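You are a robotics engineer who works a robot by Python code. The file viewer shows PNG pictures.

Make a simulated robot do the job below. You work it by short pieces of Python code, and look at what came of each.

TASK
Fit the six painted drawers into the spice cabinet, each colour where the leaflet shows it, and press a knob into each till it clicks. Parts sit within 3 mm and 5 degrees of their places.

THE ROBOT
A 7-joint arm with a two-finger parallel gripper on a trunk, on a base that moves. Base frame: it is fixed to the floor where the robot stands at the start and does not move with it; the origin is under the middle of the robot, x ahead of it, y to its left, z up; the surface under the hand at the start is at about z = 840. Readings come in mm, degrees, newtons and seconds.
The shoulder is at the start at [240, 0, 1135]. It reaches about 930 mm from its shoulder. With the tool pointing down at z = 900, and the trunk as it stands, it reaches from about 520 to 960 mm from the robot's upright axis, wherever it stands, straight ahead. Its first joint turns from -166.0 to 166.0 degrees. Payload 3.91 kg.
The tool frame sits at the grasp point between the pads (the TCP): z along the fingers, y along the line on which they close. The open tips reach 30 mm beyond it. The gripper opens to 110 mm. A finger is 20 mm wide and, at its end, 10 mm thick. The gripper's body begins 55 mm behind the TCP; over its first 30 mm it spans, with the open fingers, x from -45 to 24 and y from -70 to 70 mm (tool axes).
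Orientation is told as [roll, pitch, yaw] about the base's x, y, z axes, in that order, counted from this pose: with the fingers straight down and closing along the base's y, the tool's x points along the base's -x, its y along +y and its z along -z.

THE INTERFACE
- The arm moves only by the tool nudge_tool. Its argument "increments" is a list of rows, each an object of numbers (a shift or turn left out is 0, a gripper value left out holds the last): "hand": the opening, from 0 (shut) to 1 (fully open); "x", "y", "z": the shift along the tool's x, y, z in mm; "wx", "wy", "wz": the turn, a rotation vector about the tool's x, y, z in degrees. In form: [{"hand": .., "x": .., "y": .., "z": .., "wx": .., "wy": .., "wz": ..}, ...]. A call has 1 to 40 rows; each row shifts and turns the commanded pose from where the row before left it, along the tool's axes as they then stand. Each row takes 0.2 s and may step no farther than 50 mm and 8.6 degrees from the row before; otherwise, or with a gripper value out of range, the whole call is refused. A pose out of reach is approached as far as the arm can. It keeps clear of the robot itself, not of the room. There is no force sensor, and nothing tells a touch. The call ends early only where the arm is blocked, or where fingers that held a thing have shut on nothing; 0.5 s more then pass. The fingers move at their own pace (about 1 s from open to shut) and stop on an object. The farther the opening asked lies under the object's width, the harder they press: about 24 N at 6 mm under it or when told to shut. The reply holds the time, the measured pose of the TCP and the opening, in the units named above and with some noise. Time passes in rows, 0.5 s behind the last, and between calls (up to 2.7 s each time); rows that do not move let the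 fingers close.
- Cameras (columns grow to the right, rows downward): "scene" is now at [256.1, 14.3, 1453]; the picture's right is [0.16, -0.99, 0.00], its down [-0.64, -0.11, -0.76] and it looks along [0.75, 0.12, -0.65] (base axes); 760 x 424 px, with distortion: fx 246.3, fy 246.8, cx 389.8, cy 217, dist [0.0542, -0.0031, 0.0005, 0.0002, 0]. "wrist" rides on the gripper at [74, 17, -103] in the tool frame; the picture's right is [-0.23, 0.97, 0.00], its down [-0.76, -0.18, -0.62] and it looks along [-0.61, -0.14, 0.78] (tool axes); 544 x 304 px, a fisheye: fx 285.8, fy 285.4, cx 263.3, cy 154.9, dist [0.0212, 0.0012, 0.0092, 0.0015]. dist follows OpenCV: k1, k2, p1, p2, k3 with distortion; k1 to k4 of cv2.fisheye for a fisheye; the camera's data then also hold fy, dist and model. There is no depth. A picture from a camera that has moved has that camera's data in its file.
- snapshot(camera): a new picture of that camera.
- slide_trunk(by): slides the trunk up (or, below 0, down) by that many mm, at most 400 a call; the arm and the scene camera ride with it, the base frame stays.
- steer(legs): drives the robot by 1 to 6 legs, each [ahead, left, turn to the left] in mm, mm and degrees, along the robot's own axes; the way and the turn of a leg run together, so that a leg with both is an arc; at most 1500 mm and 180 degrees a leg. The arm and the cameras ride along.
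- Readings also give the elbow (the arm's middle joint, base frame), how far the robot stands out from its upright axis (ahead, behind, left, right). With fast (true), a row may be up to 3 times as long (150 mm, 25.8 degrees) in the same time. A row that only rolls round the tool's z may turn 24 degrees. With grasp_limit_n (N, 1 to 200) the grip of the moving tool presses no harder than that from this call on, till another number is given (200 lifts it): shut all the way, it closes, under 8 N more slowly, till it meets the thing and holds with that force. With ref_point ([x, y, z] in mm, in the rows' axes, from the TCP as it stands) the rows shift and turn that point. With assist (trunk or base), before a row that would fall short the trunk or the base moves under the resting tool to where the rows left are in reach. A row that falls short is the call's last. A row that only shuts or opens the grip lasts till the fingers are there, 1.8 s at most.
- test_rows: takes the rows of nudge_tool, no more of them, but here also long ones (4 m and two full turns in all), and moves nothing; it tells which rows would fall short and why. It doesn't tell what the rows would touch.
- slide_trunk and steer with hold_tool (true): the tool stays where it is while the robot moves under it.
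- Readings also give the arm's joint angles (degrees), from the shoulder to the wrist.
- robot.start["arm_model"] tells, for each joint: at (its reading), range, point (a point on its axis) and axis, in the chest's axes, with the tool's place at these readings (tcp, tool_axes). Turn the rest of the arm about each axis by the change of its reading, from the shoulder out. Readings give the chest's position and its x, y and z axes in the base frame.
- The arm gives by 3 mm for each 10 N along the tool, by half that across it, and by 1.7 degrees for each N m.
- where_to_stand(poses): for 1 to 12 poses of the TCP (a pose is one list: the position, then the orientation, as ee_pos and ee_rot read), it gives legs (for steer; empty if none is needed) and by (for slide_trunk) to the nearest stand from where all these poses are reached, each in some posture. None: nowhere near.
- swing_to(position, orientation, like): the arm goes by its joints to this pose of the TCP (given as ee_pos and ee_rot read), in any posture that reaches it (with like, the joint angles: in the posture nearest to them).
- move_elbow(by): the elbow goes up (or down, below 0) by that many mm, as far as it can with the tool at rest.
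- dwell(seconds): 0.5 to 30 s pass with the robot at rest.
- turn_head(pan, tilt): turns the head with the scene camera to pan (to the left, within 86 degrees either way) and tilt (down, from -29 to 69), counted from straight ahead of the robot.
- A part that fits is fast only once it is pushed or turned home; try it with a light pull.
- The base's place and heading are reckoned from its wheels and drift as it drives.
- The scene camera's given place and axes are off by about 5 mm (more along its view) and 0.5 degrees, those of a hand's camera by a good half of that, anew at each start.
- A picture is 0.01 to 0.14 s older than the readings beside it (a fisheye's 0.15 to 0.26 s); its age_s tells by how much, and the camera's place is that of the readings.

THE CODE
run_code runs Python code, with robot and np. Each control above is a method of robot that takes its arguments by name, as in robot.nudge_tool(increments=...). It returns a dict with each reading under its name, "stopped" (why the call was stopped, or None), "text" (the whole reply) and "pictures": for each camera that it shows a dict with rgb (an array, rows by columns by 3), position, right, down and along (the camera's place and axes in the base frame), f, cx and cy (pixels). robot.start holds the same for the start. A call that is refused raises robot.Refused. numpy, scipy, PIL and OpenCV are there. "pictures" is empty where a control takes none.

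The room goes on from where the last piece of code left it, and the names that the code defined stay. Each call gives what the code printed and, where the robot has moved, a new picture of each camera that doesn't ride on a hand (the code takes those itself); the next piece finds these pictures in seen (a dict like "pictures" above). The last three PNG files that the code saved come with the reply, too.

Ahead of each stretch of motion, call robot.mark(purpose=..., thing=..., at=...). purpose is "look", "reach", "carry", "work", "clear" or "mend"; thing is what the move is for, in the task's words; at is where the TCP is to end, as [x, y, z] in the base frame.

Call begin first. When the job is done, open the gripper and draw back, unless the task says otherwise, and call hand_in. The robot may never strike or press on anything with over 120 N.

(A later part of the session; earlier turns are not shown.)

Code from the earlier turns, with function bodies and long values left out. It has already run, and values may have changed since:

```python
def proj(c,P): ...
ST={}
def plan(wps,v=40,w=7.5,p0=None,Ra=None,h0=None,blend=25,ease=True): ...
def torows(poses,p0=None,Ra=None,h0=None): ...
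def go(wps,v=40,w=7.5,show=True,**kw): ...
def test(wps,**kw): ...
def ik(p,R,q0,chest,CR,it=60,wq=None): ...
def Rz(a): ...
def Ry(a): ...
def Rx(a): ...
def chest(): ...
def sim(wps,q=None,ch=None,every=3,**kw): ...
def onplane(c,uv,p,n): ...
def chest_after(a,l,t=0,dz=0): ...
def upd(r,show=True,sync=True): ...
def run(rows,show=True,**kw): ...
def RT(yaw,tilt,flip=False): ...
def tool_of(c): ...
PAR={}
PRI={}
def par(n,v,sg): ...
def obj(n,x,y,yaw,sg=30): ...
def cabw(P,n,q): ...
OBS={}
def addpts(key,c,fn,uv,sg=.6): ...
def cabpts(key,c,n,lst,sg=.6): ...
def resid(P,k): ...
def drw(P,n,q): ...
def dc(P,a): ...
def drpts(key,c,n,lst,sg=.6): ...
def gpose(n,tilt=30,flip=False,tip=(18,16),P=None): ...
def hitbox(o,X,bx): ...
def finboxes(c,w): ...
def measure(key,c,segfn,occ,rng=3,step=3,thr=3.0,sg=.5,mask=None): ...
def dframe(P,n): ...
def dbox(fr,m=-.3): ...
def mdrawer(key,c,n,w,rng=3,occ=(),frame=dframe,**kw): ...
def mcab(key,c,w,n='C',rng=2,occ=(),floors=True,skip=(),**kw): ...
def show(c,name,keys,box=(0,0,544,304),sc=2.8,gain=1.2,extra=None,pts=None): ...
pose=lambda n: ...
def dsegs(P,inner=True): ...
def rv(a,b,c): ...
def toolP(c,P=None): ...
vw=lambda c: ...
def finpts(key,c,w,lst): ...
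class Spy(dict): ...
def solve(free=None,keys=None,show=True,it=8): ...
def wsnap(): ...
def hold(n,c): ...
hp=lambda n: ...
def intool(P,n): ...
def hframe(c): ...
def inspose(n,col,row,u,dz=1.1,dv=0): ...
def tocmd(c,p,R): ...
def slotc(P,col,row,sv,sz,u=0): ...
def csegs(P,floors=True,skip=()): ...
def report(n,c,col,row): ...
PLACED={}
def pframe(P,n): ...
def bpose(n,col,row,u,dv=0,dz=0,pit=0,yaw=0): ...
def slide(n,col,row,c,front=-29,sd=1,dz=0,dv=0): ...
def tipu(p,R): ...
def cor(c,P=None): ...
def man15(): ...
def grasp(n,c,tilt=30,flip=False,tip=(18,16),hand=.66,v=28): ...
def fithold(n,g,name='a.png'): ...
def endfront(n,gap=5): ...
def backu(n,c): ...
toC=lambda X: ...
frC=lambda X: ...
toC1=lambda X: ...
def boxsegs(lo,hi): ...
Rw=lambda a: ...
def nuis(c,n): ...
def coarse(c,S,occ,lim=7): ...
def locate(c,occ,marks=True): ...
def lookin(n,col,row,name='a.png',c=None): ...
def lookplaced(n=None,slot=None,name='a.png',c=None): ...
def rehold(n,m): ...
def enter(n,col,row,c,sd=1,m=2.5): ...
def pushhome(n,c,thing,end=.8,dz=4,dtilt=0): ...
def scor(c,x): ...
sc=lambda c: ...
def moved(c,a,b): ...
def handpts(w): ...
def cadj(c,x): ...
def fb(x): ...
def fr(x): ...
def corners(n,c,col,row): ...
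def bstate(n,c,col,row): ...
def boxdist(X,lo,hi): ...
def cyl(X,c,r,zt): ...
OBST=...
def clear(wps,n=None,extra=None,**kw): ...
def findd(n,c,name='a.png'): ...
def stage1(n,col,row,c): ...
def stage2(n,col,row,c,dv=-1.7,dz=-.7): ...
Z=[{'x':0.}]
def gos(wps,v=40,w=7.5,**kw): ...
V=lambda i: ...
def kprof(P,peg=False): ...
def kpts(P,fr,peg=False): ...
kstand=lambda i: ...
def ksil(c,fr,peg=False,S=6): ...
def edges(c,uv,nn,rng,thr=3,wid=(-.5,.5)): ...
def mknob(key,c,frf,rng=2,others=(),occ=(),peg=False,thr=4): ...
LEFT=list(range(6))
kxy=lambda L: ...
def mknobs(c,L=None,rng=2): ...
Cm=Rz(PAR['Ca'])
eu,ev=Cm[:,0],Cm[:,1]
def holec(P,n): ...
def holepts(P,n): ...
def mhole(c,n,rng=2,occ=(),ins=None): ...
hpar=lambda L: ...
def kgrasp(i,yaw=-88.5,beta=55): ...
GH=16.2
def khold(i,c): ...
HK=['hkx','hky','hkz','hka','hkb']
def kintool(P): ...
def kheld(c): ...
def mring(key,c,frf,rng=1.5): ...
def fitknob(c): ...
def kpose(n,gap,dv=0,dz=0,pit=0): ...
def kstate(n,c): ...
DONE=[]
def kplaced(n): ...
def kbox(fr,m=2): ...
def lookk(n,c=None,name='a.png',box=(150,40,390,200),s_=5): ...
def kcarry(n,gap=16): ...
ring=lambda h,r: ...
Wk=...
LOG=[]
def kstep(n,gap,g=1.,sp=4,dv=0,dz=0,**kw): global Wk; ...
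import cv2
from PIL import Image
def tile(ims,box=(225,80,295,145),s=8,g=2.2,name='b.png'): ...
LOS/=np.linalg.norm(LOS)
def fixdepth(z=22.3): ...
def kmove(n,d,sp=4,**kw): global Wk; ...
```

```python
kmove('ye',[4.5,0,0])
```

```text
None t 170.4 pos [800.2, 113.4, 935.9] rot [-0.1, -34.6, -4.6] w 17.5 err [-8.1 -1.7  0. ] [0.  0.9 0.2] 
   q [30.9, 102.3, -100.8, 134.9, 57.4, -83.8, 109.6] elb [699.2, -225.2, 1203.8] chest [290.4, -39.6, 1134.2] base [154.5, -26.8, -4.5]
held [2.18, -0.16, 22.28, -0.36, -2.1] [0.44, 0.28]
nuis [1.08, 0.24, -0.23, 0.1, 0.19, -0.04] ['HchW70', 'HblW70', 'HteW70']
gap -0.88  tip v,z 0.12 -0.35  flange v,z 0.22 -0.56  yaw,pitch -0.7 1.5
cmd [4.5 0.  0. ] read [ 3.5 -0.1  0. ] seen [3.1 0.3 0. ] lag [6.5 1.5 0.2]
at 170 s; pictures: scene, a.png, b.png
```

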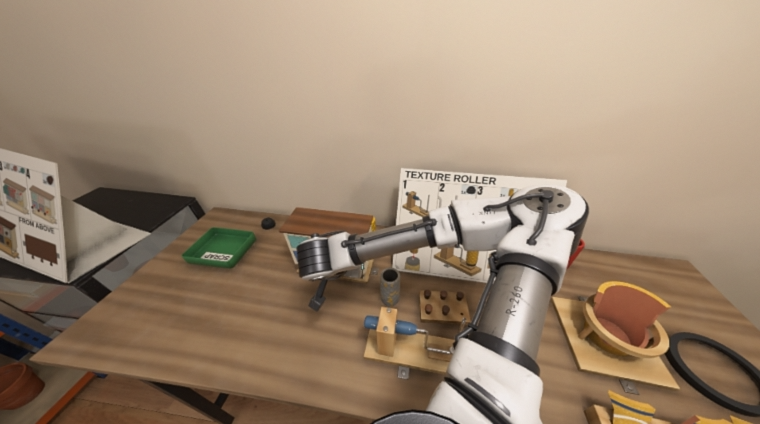

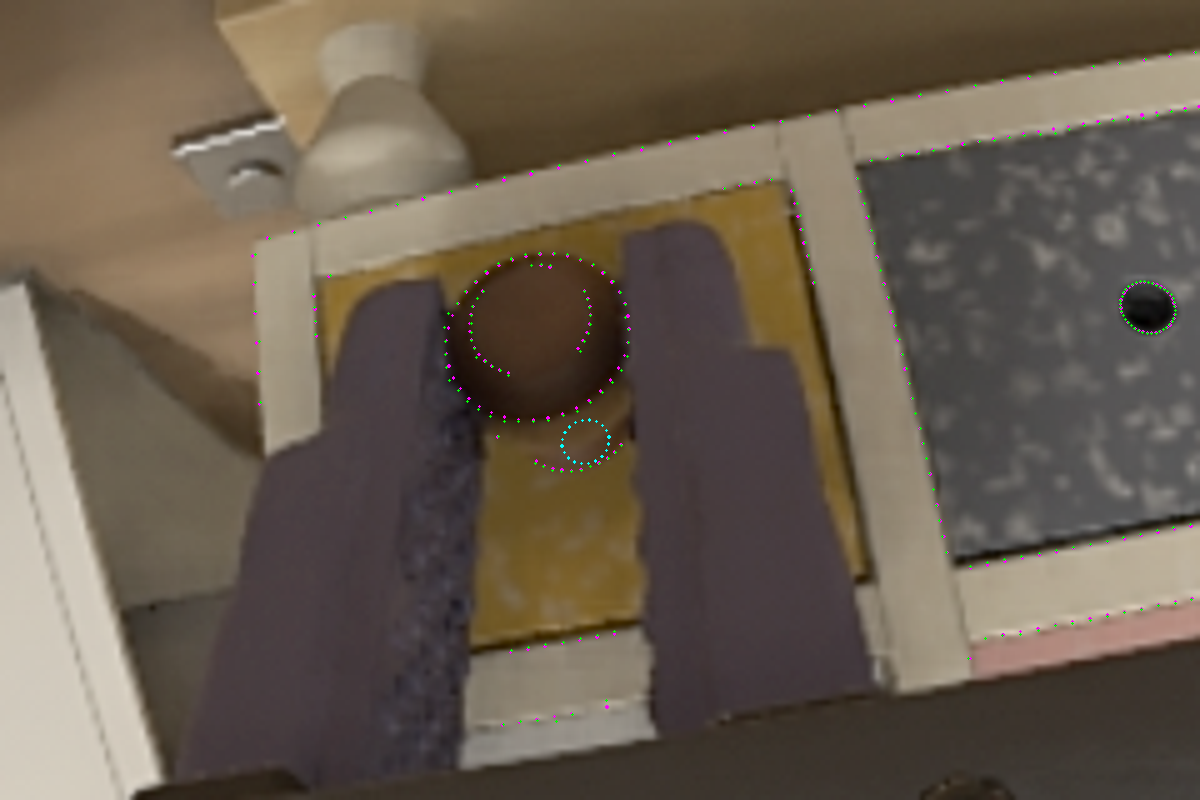

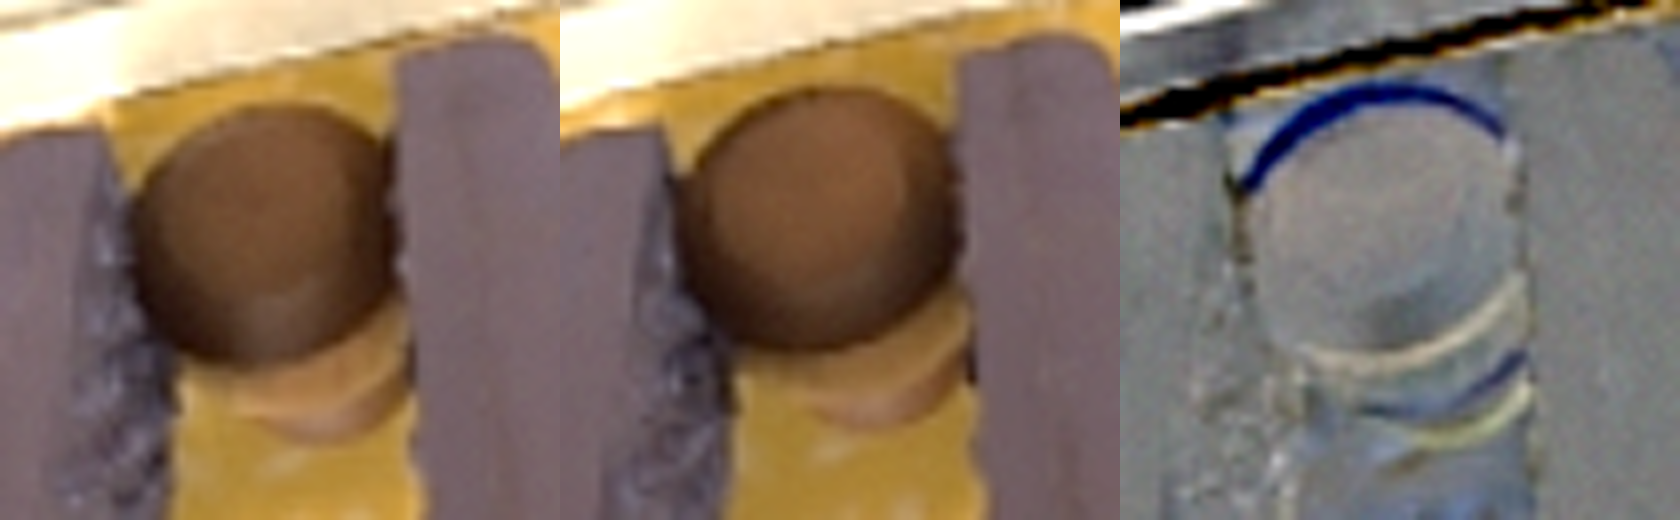

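```python
Wseat=Wk
par('hkz',20.6,.05);par('hkx',3.1,2)
kmove('ye',[-9.5,0,0],sp=5)
```

```text
None t 171.5 pos [797.4, 113.9, 935.0] rot [0.0, -35.5, -4.9] w 17.5 err [-1.4 -1.9 -0.9] [ 0.  0. -0.] 
   q [30.5, 102.7, -101.5, 135.8, 56.4, -84.1, 111.2] elb [698.3, -221.6, 1206.4] chest [290.2, -38.2, 1135.2] base [154.7, -26.8, -4.5]
held [3.09, 0.1, 20.6, 0.12, -1.24] [0.32, 0.44]
nuis [2.66, 0.18, 0.37, 0.08, 0.2, -0.06] ['HchW71', 'HblW71', 'HteW71']
gap 1.87  tip v,z 0.30 0.35  flange v,z 0.37 0.15  yaw,pitch -0.5 1.4
cmd [-9.5  0.   0. ] read [-2.8  0.3 -0.9] seen [-1.3 -0.1 -0.3] lag [-1.7  1.6  0.5]
at 172 s; pictures: scene, a.png, b.png
```

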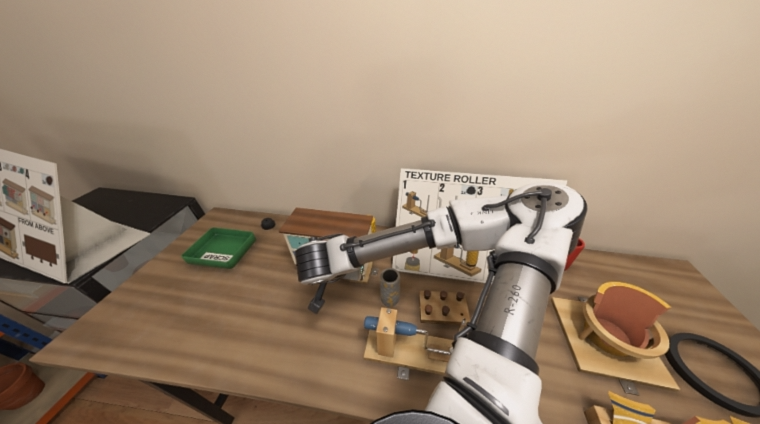

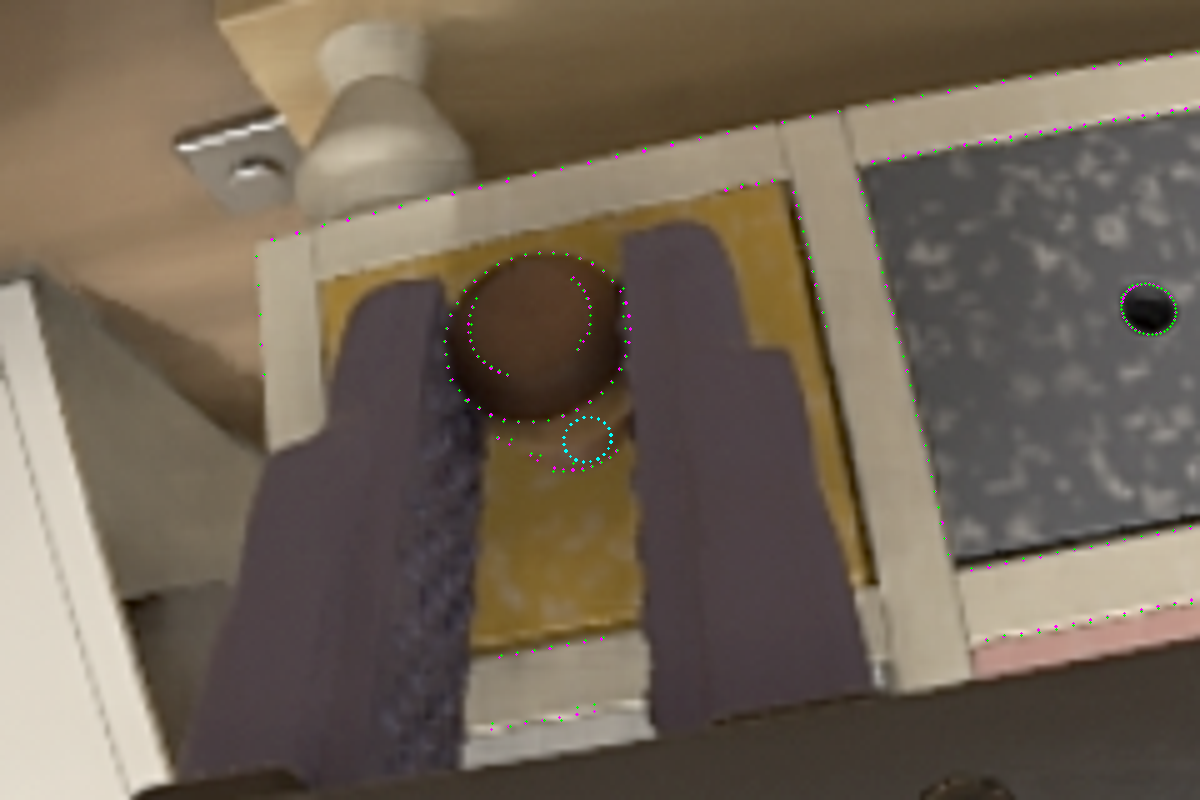

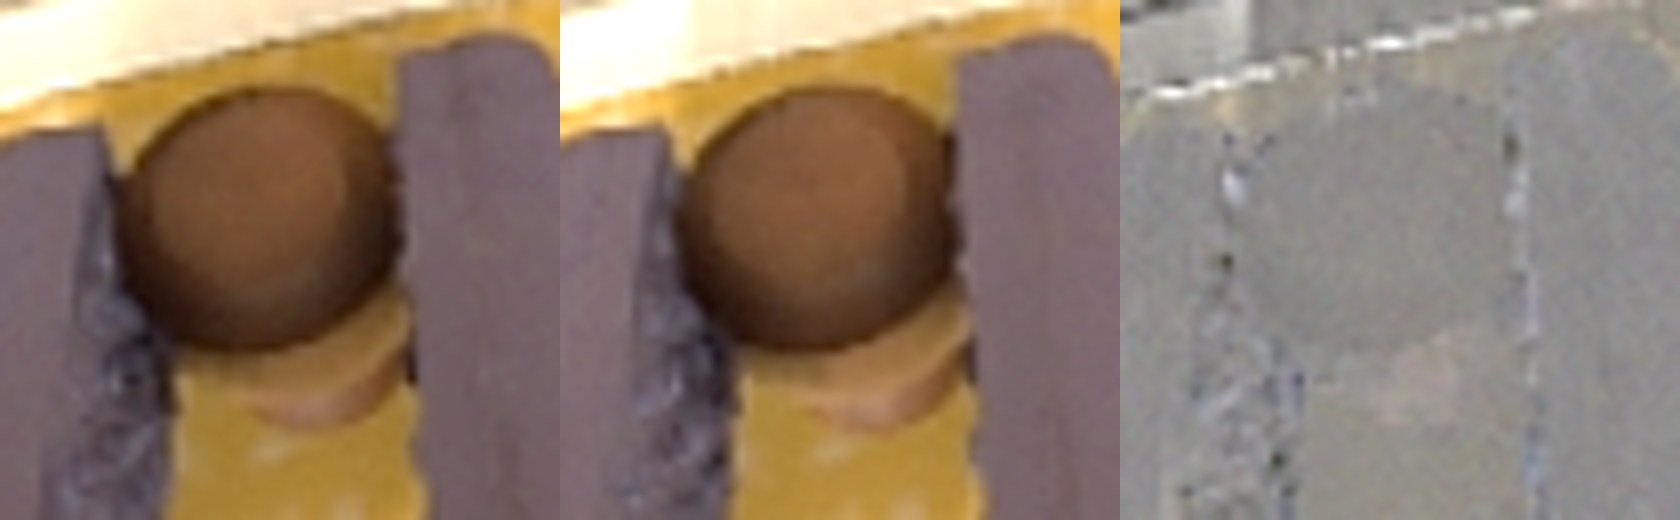

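```python
robot.mark(purpose='work',thing='knob of the yellow drawer',at=(ST['p']-eu*20).round().tolist())
run([{'hand':.24}],show=False)
gos([(ST['p']-eu*27,None,None,14)])
DONE.append('ye');par('gye',1,3)
def lookd(c=None,name='a.png',box=(150,40,390,200),s_=5,held=False,keep=False):
    c=wsnap() if c is None else c
    oc=[kbox(kplaced(m)(PAR)) for m in DONE];hb=[kbox(kheld(c)(PAR))] if held else[]
    ck=locate(c,oc+hb,False)
    for rng in(2,1.2):
        hk=[k for m in PLACED if m not in DONE for k in[mhole(c,m,rng,oc+hb)] if k];solve(vw(c),ck+hk,show=False)
    keys=[]
    for m in DONE:
        for rng in(3,1.5):
            k='KP'+m+c['_n']
            if mknob(k,c,kplaced(m),rng,occ=finboxes(c,c['w'])+hb,thr=3): solve(['g'+m],[k],show=False)
        if k in OBS: keys.append(k);print(m,'gap %.2f n %d rms %.2f'%(PAR['g'+m],len(OBS[k][2]),np.sqrt(np.mean(resid(PAR,k)**2))*OBS[k][4]))
    print('nuis',np.round([PAR[x] for x in vw(c)],2).tolist(),hk)
    if name:show(c,name,keys+ck+hk,box,s_,gain=1.4)
    c['keys']=keys+ck+hk
    if not keep:
        for k in keys+ck+hk:OBS.pop(k)
    return c
Wd0=lookd()
```

```text
None t 173.6 pos [771.5, 114.9, 935.9] rot [0.1, -35.5, -4.9] w 26.9 err [-0.4 -3.   0. ] [0.1 0.  0. ] 
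   q [29.8, 102.2, -101.1, 139.6, 56.3, -87.2, 114.7] elb [701.4, -213.1, 1204.5] chest [290.1, -38.2, 1135.2] base [154.6, -26.8, -4.5]
ye gap 2.69 n 38 rms 0.35
nuis [2.59, 0.37, 0.16, 0.03, 0.17, -0.03] ['HchW72', 'HblW72', 'HteW72']
at 174 s; pictures: scene, a.png
```

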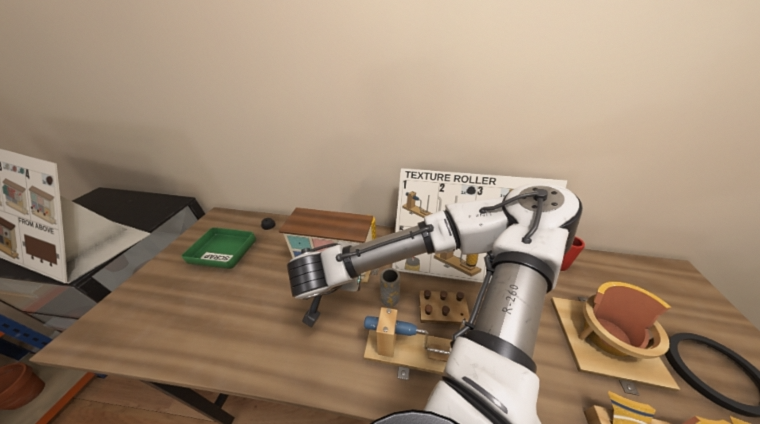

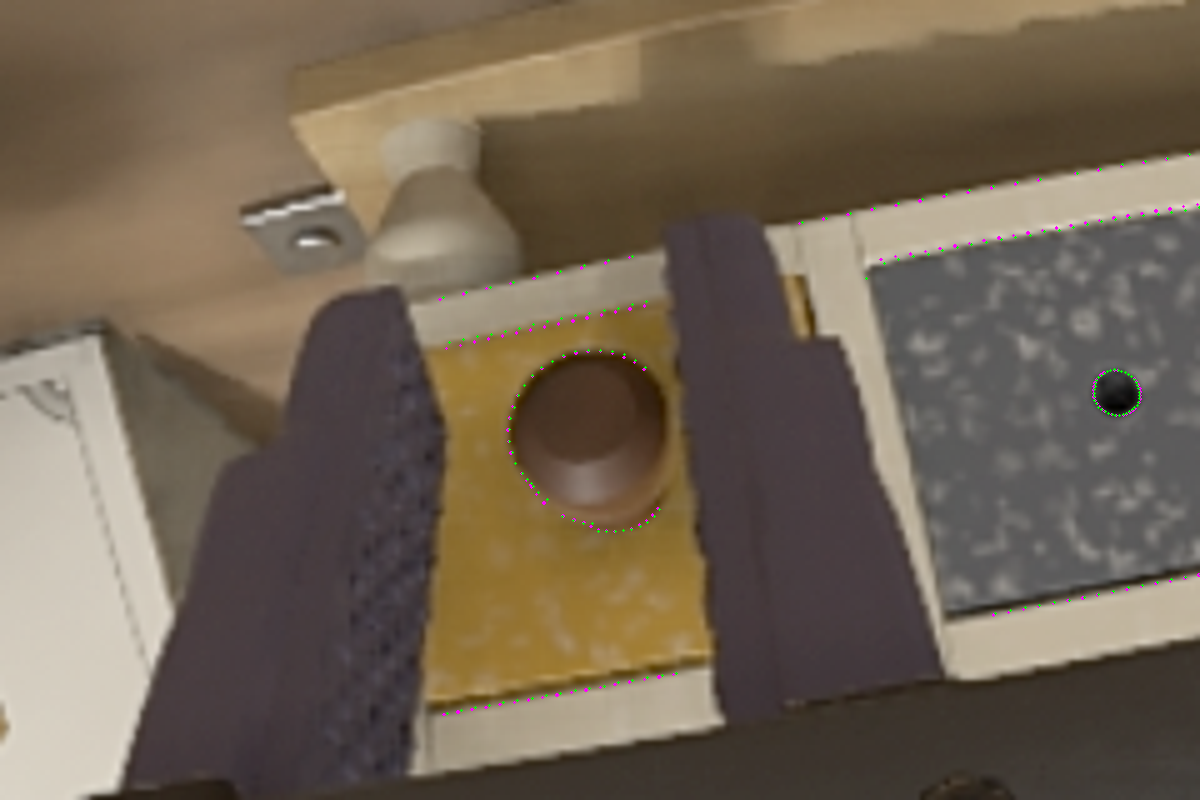

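```python
def corner(c,n):
    p,R=toolP(c);return Cm.T@(p+R@[-PAR['fx'],0,PAR['ftip']]-cabw(PAR,'C',holec(PAR,n)))
print(corner(Wd0,'ye'),PAR['fx'],PAR['ftip'],[ (m,holec(PAR,m).round(2)) for m in PLACED], Cm.T@(ST['p']-toolP(Wd0)[0]))
cc=corner(Wd0,'ye')
run([{'hand':0.0}],show=False)
lag0=Cm.T@(ST['p']-toolP(Wd0)[0])
d=np.array([-23.15-.8-cc[0]-lag0[0]+10,-cc[1],-cc[2]]);print(d)
gos([(ST['p']+Cm@d,None,None,4)])
Wp=wsnap();ck=locate(Wp,[kbox(kplaced('ye')(PAR))],False);print(corner(Wp,'ye'),Cm.T@(ST['p']-toolP(Wp)[0]));show(Wp,'a.png',ck,(150,40,390,200),5,gain=1.4)
for k in ck:OBS.pop(k)
```

```text
[-28.8  -0.6  -0.1] 9.584531491695312 29.914107248288794 [('ye', array([  0.2, -66.4,  24.8])), ('ch', array([ 0.2, -0.5, 24.8])), ('bl', array([ 0.2, 65.6, 24.8])), ('wh', array([  0.2, -66.6,  82.7])), ('pk', array([ 0.7, -0.9, 82.5])), ('te', array([ 0.6, 66.6, 82.8]))] [-2.2  2.5  0.1]
[17.   0.6  0.1]
None t 176.1 pos [779.1, 117.7, 935.7] rot [-0.1, -34.6, -4.4] w 0.0 err [-9.8  0.6 -0.2] [0.  0.9 0.4] 
   q [30.1, 102.6, -100.9, 137.8, 57.6, -85.3, 112.6] elb [702.4, -218.3, 1207.2] chest [290.2, -38.4, 1134.3] base [154.3, -26.8, -4.5]
[-23.2   1.7   0. ] [ 9.   0.9 -0.3]
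at 176 s; pictures: scene, a.png
```

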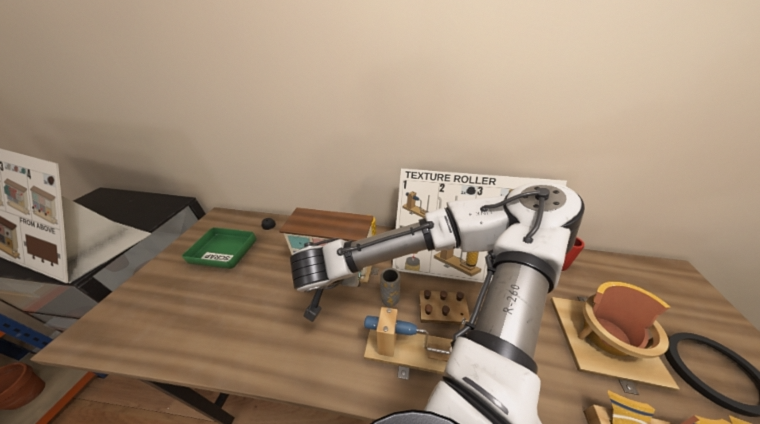

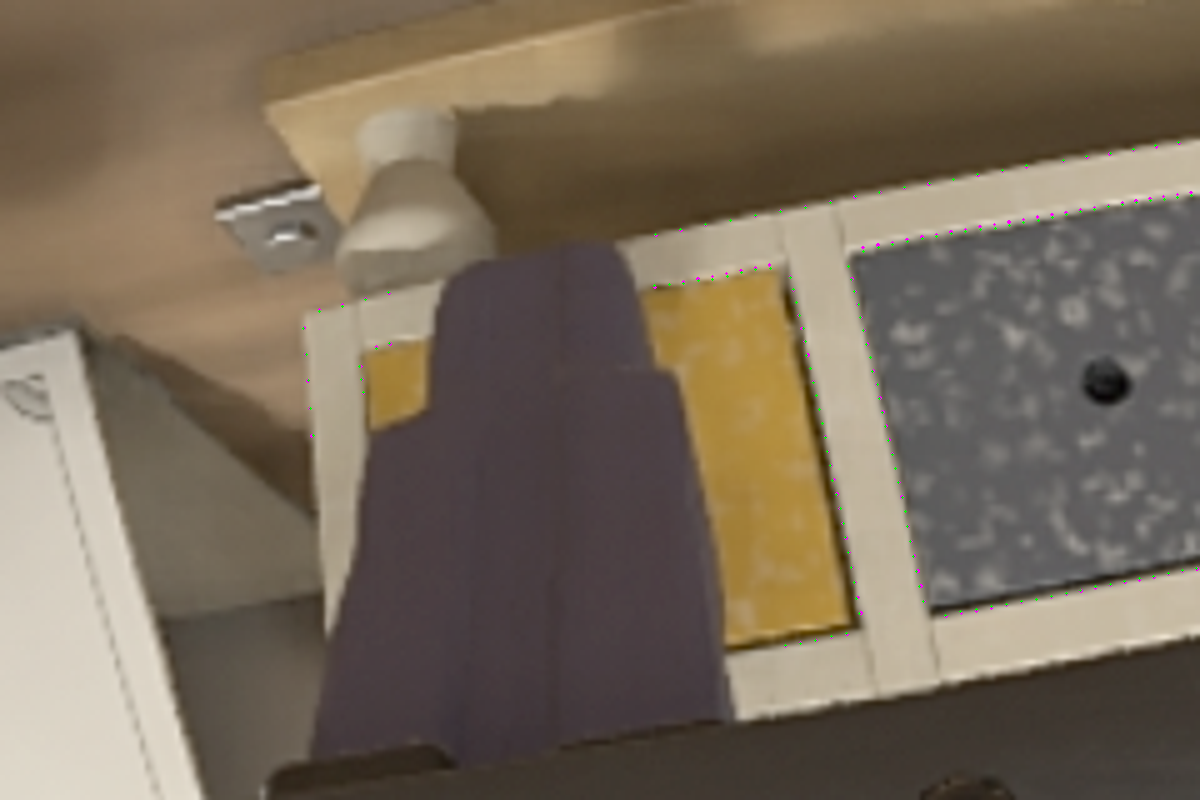

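```python
robot.mark(purpose='clear',thing='knob of the yellow drawer',at=(ST['p']-eu*22).round().tolist())
gos([(ST['p']-eu*13,None,None,13),(ST['p']-eu*22,None,.27,5)])
Wd1=lookd(keep=True);print(corner(Wd1,'ye'))
```

```text
None t 177.3 pos [765.1, 118.2, 934.8] rot [-0.4, -35.6, -4.8] w 30.3 err [-1.9 -0.6 -1.1] [-0.3 -0.1 -0.2] 
   q [29.0, 102.2, -101.2, 140.2, 56.3, -88.2, 115.8] elb [704.4, -212.6, 1205.6] chest [291.4, -38.8, 1135.0] base [154.6, -26.8, -4.5]
ye gap 0.64 n 49 rms 0.41
nuis [2.62, -0.7, 0.14, 0.11, 0.21, -0.06] ['HchW74', 'HblW74', 'HteW74']
[-34.7   1.   -0.6]
at 177 s; pictures: scene, a.png
```

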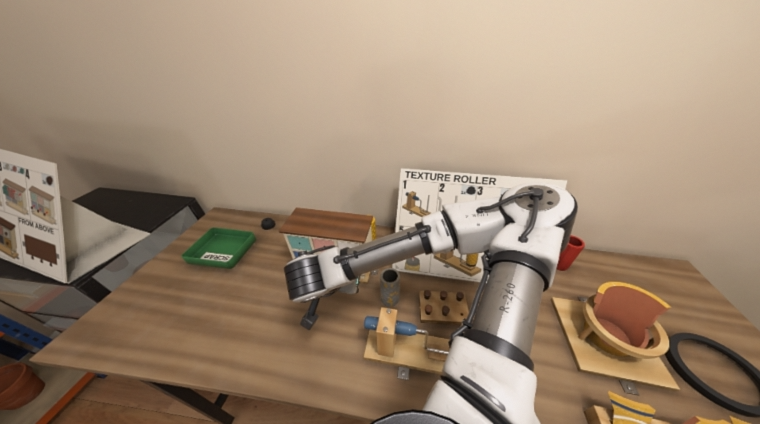

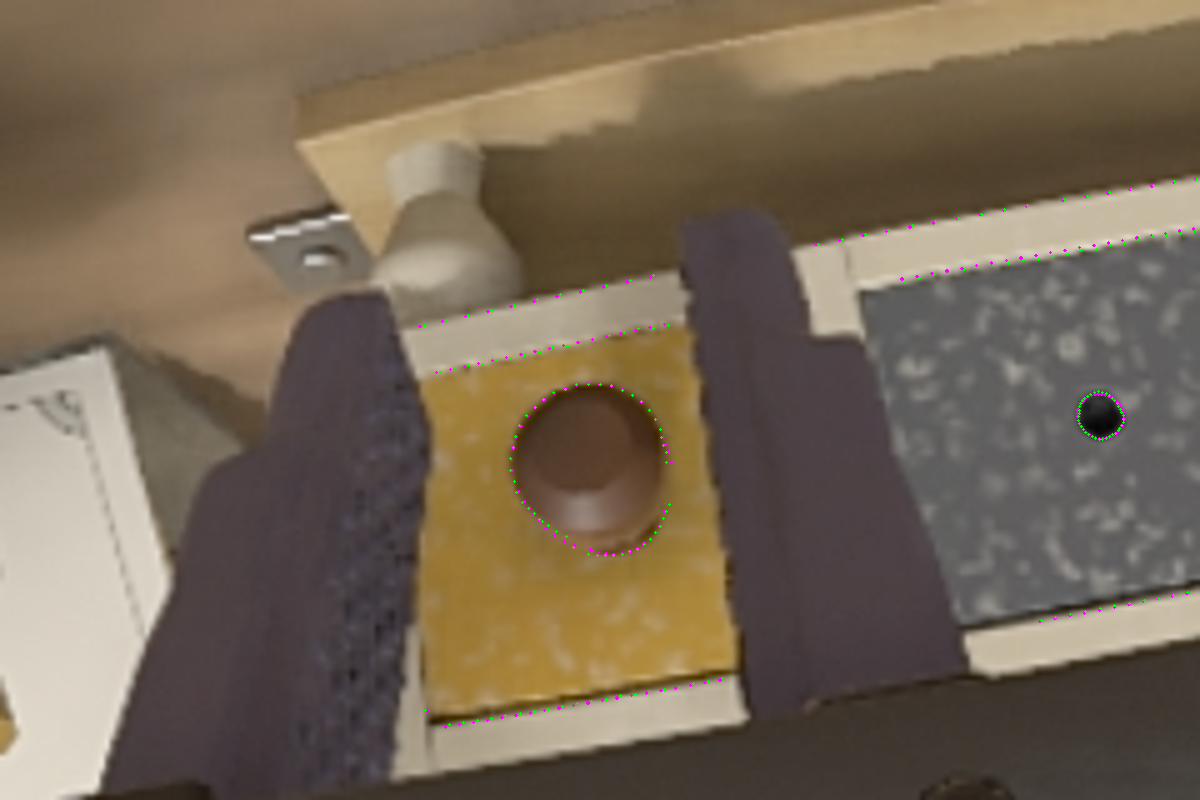

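```python
from scipy.ndimage import map_coordinates,gaussian_filter
def rect(c,n,du=0,ext=(26,24),st=.25):
    v,z=np.meshgrid(np.arange(ext[0],-ext[0],-st),np.arange(ext[1],-ext[1],-st))
    X=cabw(PAR,'C',holec(PAR,n)+np.c_[0*v.ravel()+du,v.ravel(),z.ravel()]);uv=proj(cor(c),X)
    im=np.stack([map_coordinates(c['rgb'][...,k].astype(float),[uv[:,1],uv[:,0]],order=3,mode='nearest') for k in range(3)],-1).reshape(*v.shape,3)
    ok=np.ones(len(X),bool)
    for bx in finboxes(c,c['w']+0)+finboxes(c,max(c['w']-3,0))+finboxes(c,c['w']+3)+[kbox(kplaced(n)(dict(PAR,**{'g'+n:0})),2)]: ok&=~hitbox(cor(c)['position'],X,bx)
    ok=ok.reshape(v.shape)&(np.hypot(v,z)>10)&(abs(z)<21)
    return im,ok
def texshift(c1,c2,n):
    a,m1=rect(c1,n);b,m2=rect(c2,n);m=(m1&m2);m=cv2.erode(m.astype(np.uint8),np.ones((9,9)))>0
    def hp(x,mm):
        x=np.log(x.sum(-1)+x[...,2]*3+5);w=mm.astype(float);return (gaussian_filter(x,1)-gaussian_filter(x*w,8)/(gaussian_filter(w,8)+1e-6))*w
    A=hp(a,m1);B=hp(b,m2);best=[];S=np.zeros((25,25))
    for i in range(-12,13):
        for j in range(-12,13):
            Bs=np.roll(B,(-i,-j),(0,1));S[i+12,j+12]=(A*Bs)[m].sum()/np.sqrt((A*A)[m].sum()*(Bs*Bs)[m].sum())
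    i,j=np.unravel_index(S.argmax(),S.shape);i=np.clip(i,1,23);j=np.clip(j,1,23);f=lambda l,c,r:.5*(l-r)/(l-2*c+r)
    dz=-(i-12+f(*S[i-1:i+2,j]))*.25;dv=-(j-12+f(*S[i,j-1:j+2]))*.25
    cam=Cm.T@(cor(c2)['position']-cabw(PAR,'C',holec(PAR,n)));zz=24-.25*np.where(m)[0].mean()
    print('ncc %.2f dv %.2f dz %.2f  => du %.2f'%(S.max(),dv,dz,dz*-cam[0]/(cam[2]-zz)),cam.round(0),round(zz,1));return a,b,m
a,b,m=texshift(Wd0,Wd1,'ye');texshift(Wseat,Wd1,'ye');texshift(LOG[0][2],Wd1,'ye');texshift(LOG[0][2],Wseat,'ye');texshift(LOG[0][2],Wd0,'ye')
Image.fromarray(np.clip(np.hstack([a,b,b*m[...,None]])*1.5,0,255).astype(np.uint8)).resize((1560,480)).save('b.png')
```

```text
ncc 0.97 dv 0.14 dz 0.46  => du 1.65 [-179.   21.   62.] 12.1
ncc 0.89 dv -0.59 dz -0.05  => du -0.18 [-179.   21.   62.] 16.0
ncc 0.95 dv -0.25 dz -0.00  => du -0.01 [-179.   21.   62.] 16.0
code98:17: RuntimeWarning: invalid value encountered in scalar divide
  Bs=np.roll(B,(-i,-j),(0,1));S[i+12,j+12]=(A*Bs)[m].sum()/np.sqrt((A*A)[m].sum()*(Bs*Bs)[m].sum())
ncc nan dv nan dz -1.37  => du -3.33 [-145.   20.   64.] 4.7
ncc 0.95 dv -0.33 dz -0.27  => du -1.00 [-173.   19.   63.] 16.0
at 177 s; pictures: b.png
```

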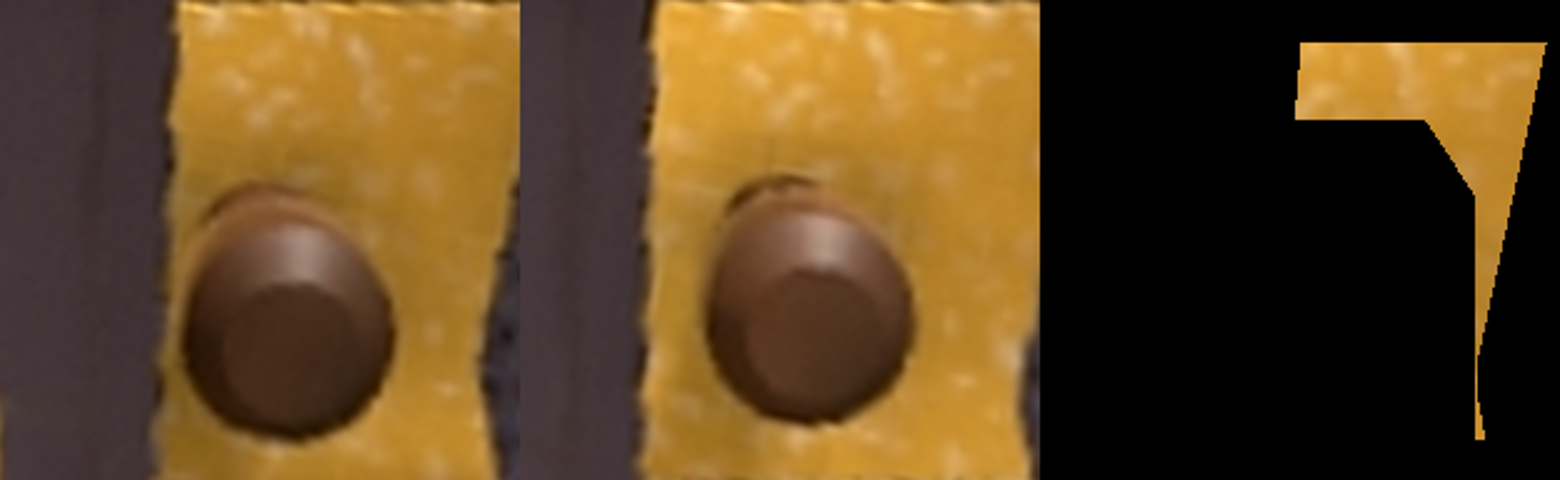

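```python
def kreach(i,pre=()):
    p,R=kgrasp(i)
    return list(pre)+[([752,60,1040],RT(-35,5),.27),([750,p[1]+35 if p[1]<-150 else p[1]+10,1035],RT(-65,-28)),(p+[3,-25,75],RT(-86,-52)),(p+[0,-12,34],R,None,25)]
print([(i,kgrasp(i)[0].round(0)) for i in range(6)])
wp=kreach(5,[(ST['p']-eu*8+[0,0,22],None,None,22)]);print(clear(wp));test(wp)
print(OBST.keys() if isinstance(OBST,dict) else OBST)
```

```text
[(0, array([ 741., -115.,  887.])), (1, array([ 742., -156.,  887.])), (2, array([ 744., -198.,  887.])), (3, array([ 782., -113.,  887.])), (4, array([ 784., -155.,  887.])), (5, array([ 785., -196.,  887.]))]
{'cab': (38, '0/51'), 'sleeve': (47, '7/51'), 'rod': (58, '36/51'), 'post': (18, '0/51'), 'table': (55, '50/51'), 'leaf2': (49, '50/51'), 'pot': (36, '50/51'), 'handle': (65, '0/51'), 'cap': (60, '50/51')} cab [38, 42, 42, 42, 43, 44, 47, 65, 86, 109, 135, 162, 190, 208, 223, 239, 252]
None
20 rows
dict_keys(['cab', 'sleeve', 'rod', 'post', 'table', 'leaf2', 'pot', 'handle', 'cap'])
at 177 s; pictures: scene
```

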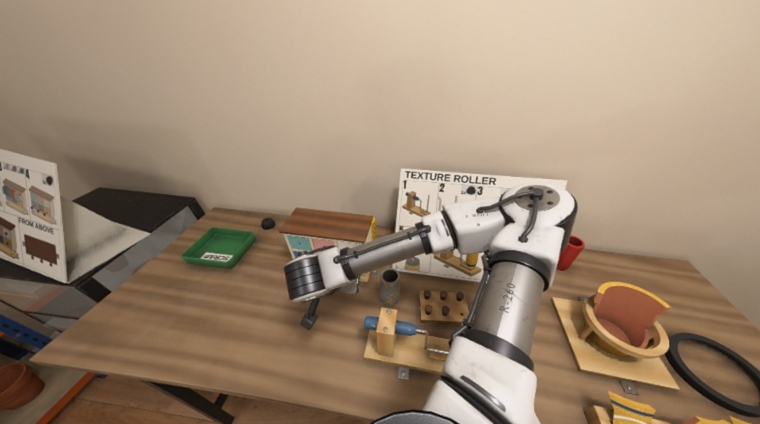

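```python
def dknobs(X):
    d=np.full(len(X),999.)
    for m in DONE:
        Y=(X-cabw(PAR,'C',holec(PAR,m)))@Cm;d=np.minimum(d,np.hypot(np.maximum(np.hypot(Y[:,1],Y[:,2])-9.3,0),np.maximum(-Y[:,0]-23.5,0)))
    return d
OBST['knobs']=dknobs
for k in Wd1['keys']:OBS.pop(k,None)
clear(wp)
robot.mark(purpose='reach',thing='knob',at=kgrasp(5)[0].round().tolist())
gos(wp,v=44,w=8)
def lookg(name='a.png'):
    c=wsnap()
    for rng in(4,2,1.5): keys=mknobs(c,rng=rng);solve(vw(c),keys,show=False)
    print('nuis',np.round([PAR[x] for x in vw(c)],2).tolist(),{k:(len(OBS[k][2]),round(float(np.sqrt(np.mean(resid(PAR,k)**2))*OBS[k][4]),2)) for k in keys})
    show(c,name,keys,(150,40,390,200),5,gain=1.4)
    for k in keys:OBS.pop(k)
    return c
Wg=lookg()
```

```text
{'cab': (38, '0/51'), 'sleeve': (47, '7/51'), 'rod': (58, '36/51'), 'post': (18, '0/51'), 'table': (55, '50/51'), 'leaf2': (49, '50/51'), 'pot': (36, '50/51'), 'handle': (65, '0/51'), 'cap': (60, '50/51'), 'knobs': (16, '0/51')} cab [38, 42, 42, 42, 43, 44, 47, 65, 86, 109, 135, 162, 190, 208, 223, 239, 252]
None t 181.5 pos [784.3, -208.1, 919.6] rot [-0.2, 54.9, -88.5] w 30.3 err [-0.8  0.1 -1. ] [-0.1  0.1  0.2] 
   q [84.6, 65.3, -82.6, 97.9, 121.1, -93.0, 100.2] elb [430.9, -376.1, 991.0] chest [291.4, -38.8, 1135.0] base [154.6, -26.8, -4.5]
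nuis [0.99, -1.47, 3.21, -0.04, 0.03, 0.3] {'K0W75': (80, 0.3), 'K1W75': (62, 0.24), 'K3W75': (79, 0.27), 'K4W75': (61, 0.3), 'K5W75': (55, 0.45)}
at 182 s; pictures: scene, a.png
```

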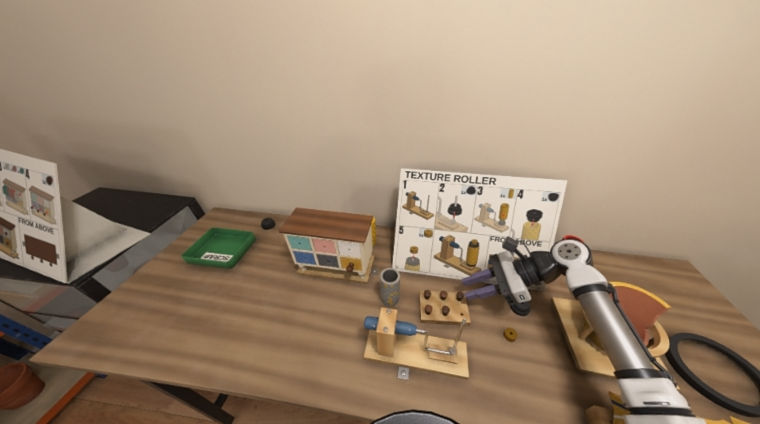

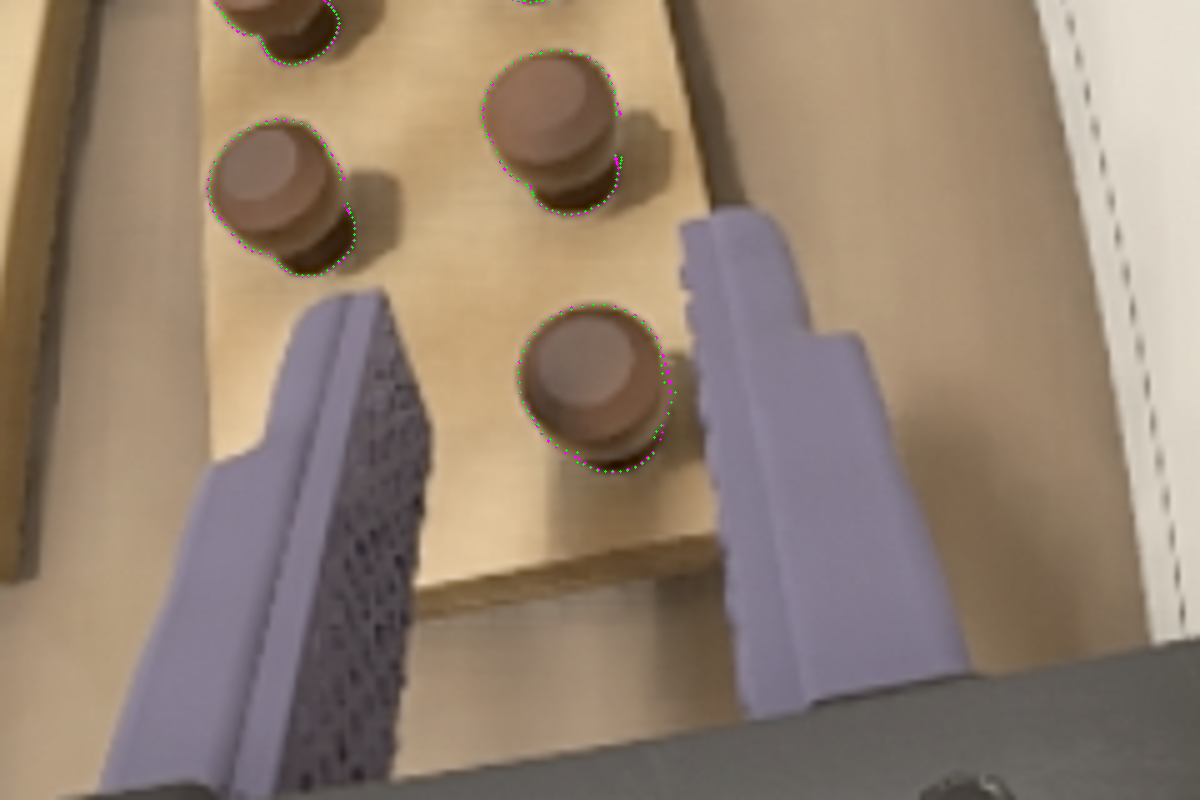

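```python
p,R=tocmd(Wg,*kgrasp(5));gos([(p+[0,-1,8],R,None,20),(p,R,None,8)])
Wg2=lookg('b.png');khold(5,Wg2);print([round(PAR[k],2) for k in HK], toolP(Wg2)[0]-kgrasp(5)[0])
print([(round(PAR['k%dx'%i],1),round(PAR['k%dy'%i],1)) for i in range(6)])
```

```text
None t 182.6 pos [783.6, -195.1, 882.9] rot [-0.1, 54.8, -89.0] w 30.3 err [-1.3 -0.8 -2. ] [-0.3  0.2 -0. ] 
   q [85.3, 63.1, -86.3, 98.3, 118.3, -90.1, 98.5] elb [425.2, -366.8, 974.7] chest [290.8, -39.2, 1133.6] base [154.6, -26.8, -4.5]
nuis [0.26, -0.5, 2.28, 0.13, -0.03, 0.07] {'K0W76': (84, 0.36), 'K1W76': (73, 0.27), 'K3W76': (36, 0.35), 'K4W76': (68, 0.18), 'K5W76': (38, 0.31)}
[0.42, 0.0, 20.84, 0.0, 0.0] [-1.2  0.7 -1. ]
[(np.float64(740.2), np.float64(-96.6)), (np.float64(741.7), np.float64(-138.1)), (np.float64(743.1), np.float64(-179.6)), (np.float64(781.8), np.float64(-94.9)), (np.float64(783.2), np.float64(-136.6)), (np.float64(784.6), np.float64(-178.2))]
at 183 s; pictures: scene, b.png
```

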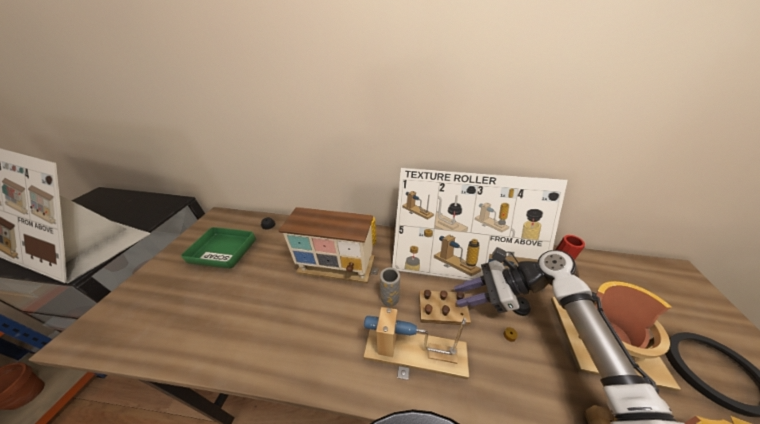

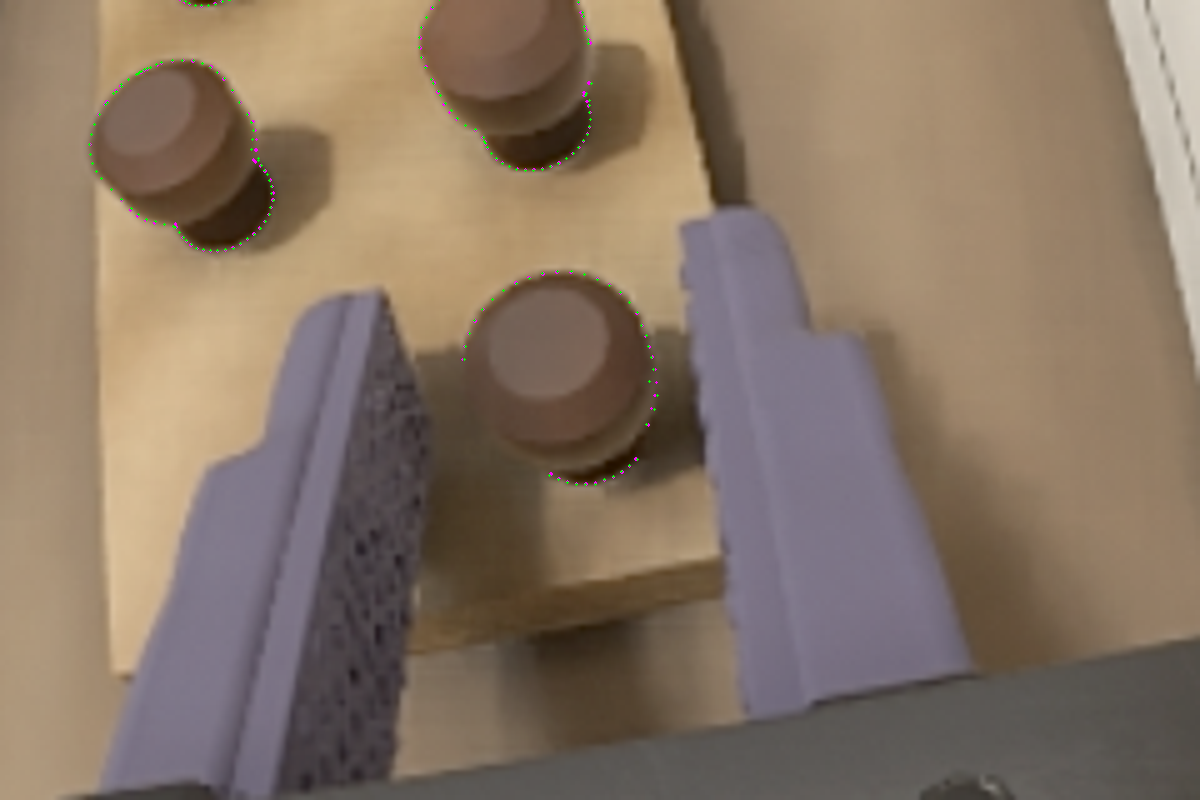

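```python
run([{'hand':0.0}]+Z)
c=wsnap();keys=fitknob(c);show(c,'a.png',keys,(150,40,390,200),5,gain=1.4)
for k in keys:OBS.pop(k)
LEFT.remove(5);Wg3=lookg('b.png');tp,tR=toolP(Wg3);print(tR.T@(kstand(5)(PAR)[0]+[0,0,GH]-tp))
wp=kcarry('ch',15);clear(wp,extra=kpts(PAR,kintool(PAR),True));test(wp)
```

```text
None t 183.6 pos [783.6, -195.0, 882.8] rot [-0.1, 54.8, -89.0] w 17.9 err [-1.3 -0.7 -2.1] [-0.3  0.2 -0. ] 
   q [85.3, 63.1, -86.3, 98.3, 118.3, -90.1, 98.6] elb [425.2, -366.8, 974.7] chest [290.8, -39.2, 1133.6] base [154.6, -26.8, -4.5]
held [2.32, -0.03, 19.1, 0.02, 0.29] [0.35, 0.42]
nuis [1.03, 0.0, -0.48, 0.05, -0.05, -0.01] {'K0W78': (80, 0.33), 'K1W78': (75, 0.31), 'K3W78': (45, 0.44), 'K4W78': (64, 0.25)}
[ 2.4  0.3 18.8]
{'cab': (6, '52/53'), 'sleeve': (37, '33/53'), 'rod': (62, '16/53'), 'post': (52, '24/53'), 'table': (14, '0/53'), 'leaf2': (33, '0/53'), 'pot': (28, '0/53'), 'handle': (66, '16/53'), 'cap': (41, '0/53'), 'knobs': (25, '42/53')} cab [230, 232, 222, 211, 200, 174, 140, 106, 79, 64, 57, 41, 36, 34, 32, 31, 28, 10]
23 rows
at 184 s; pictures: scene, a.png, b.png
```

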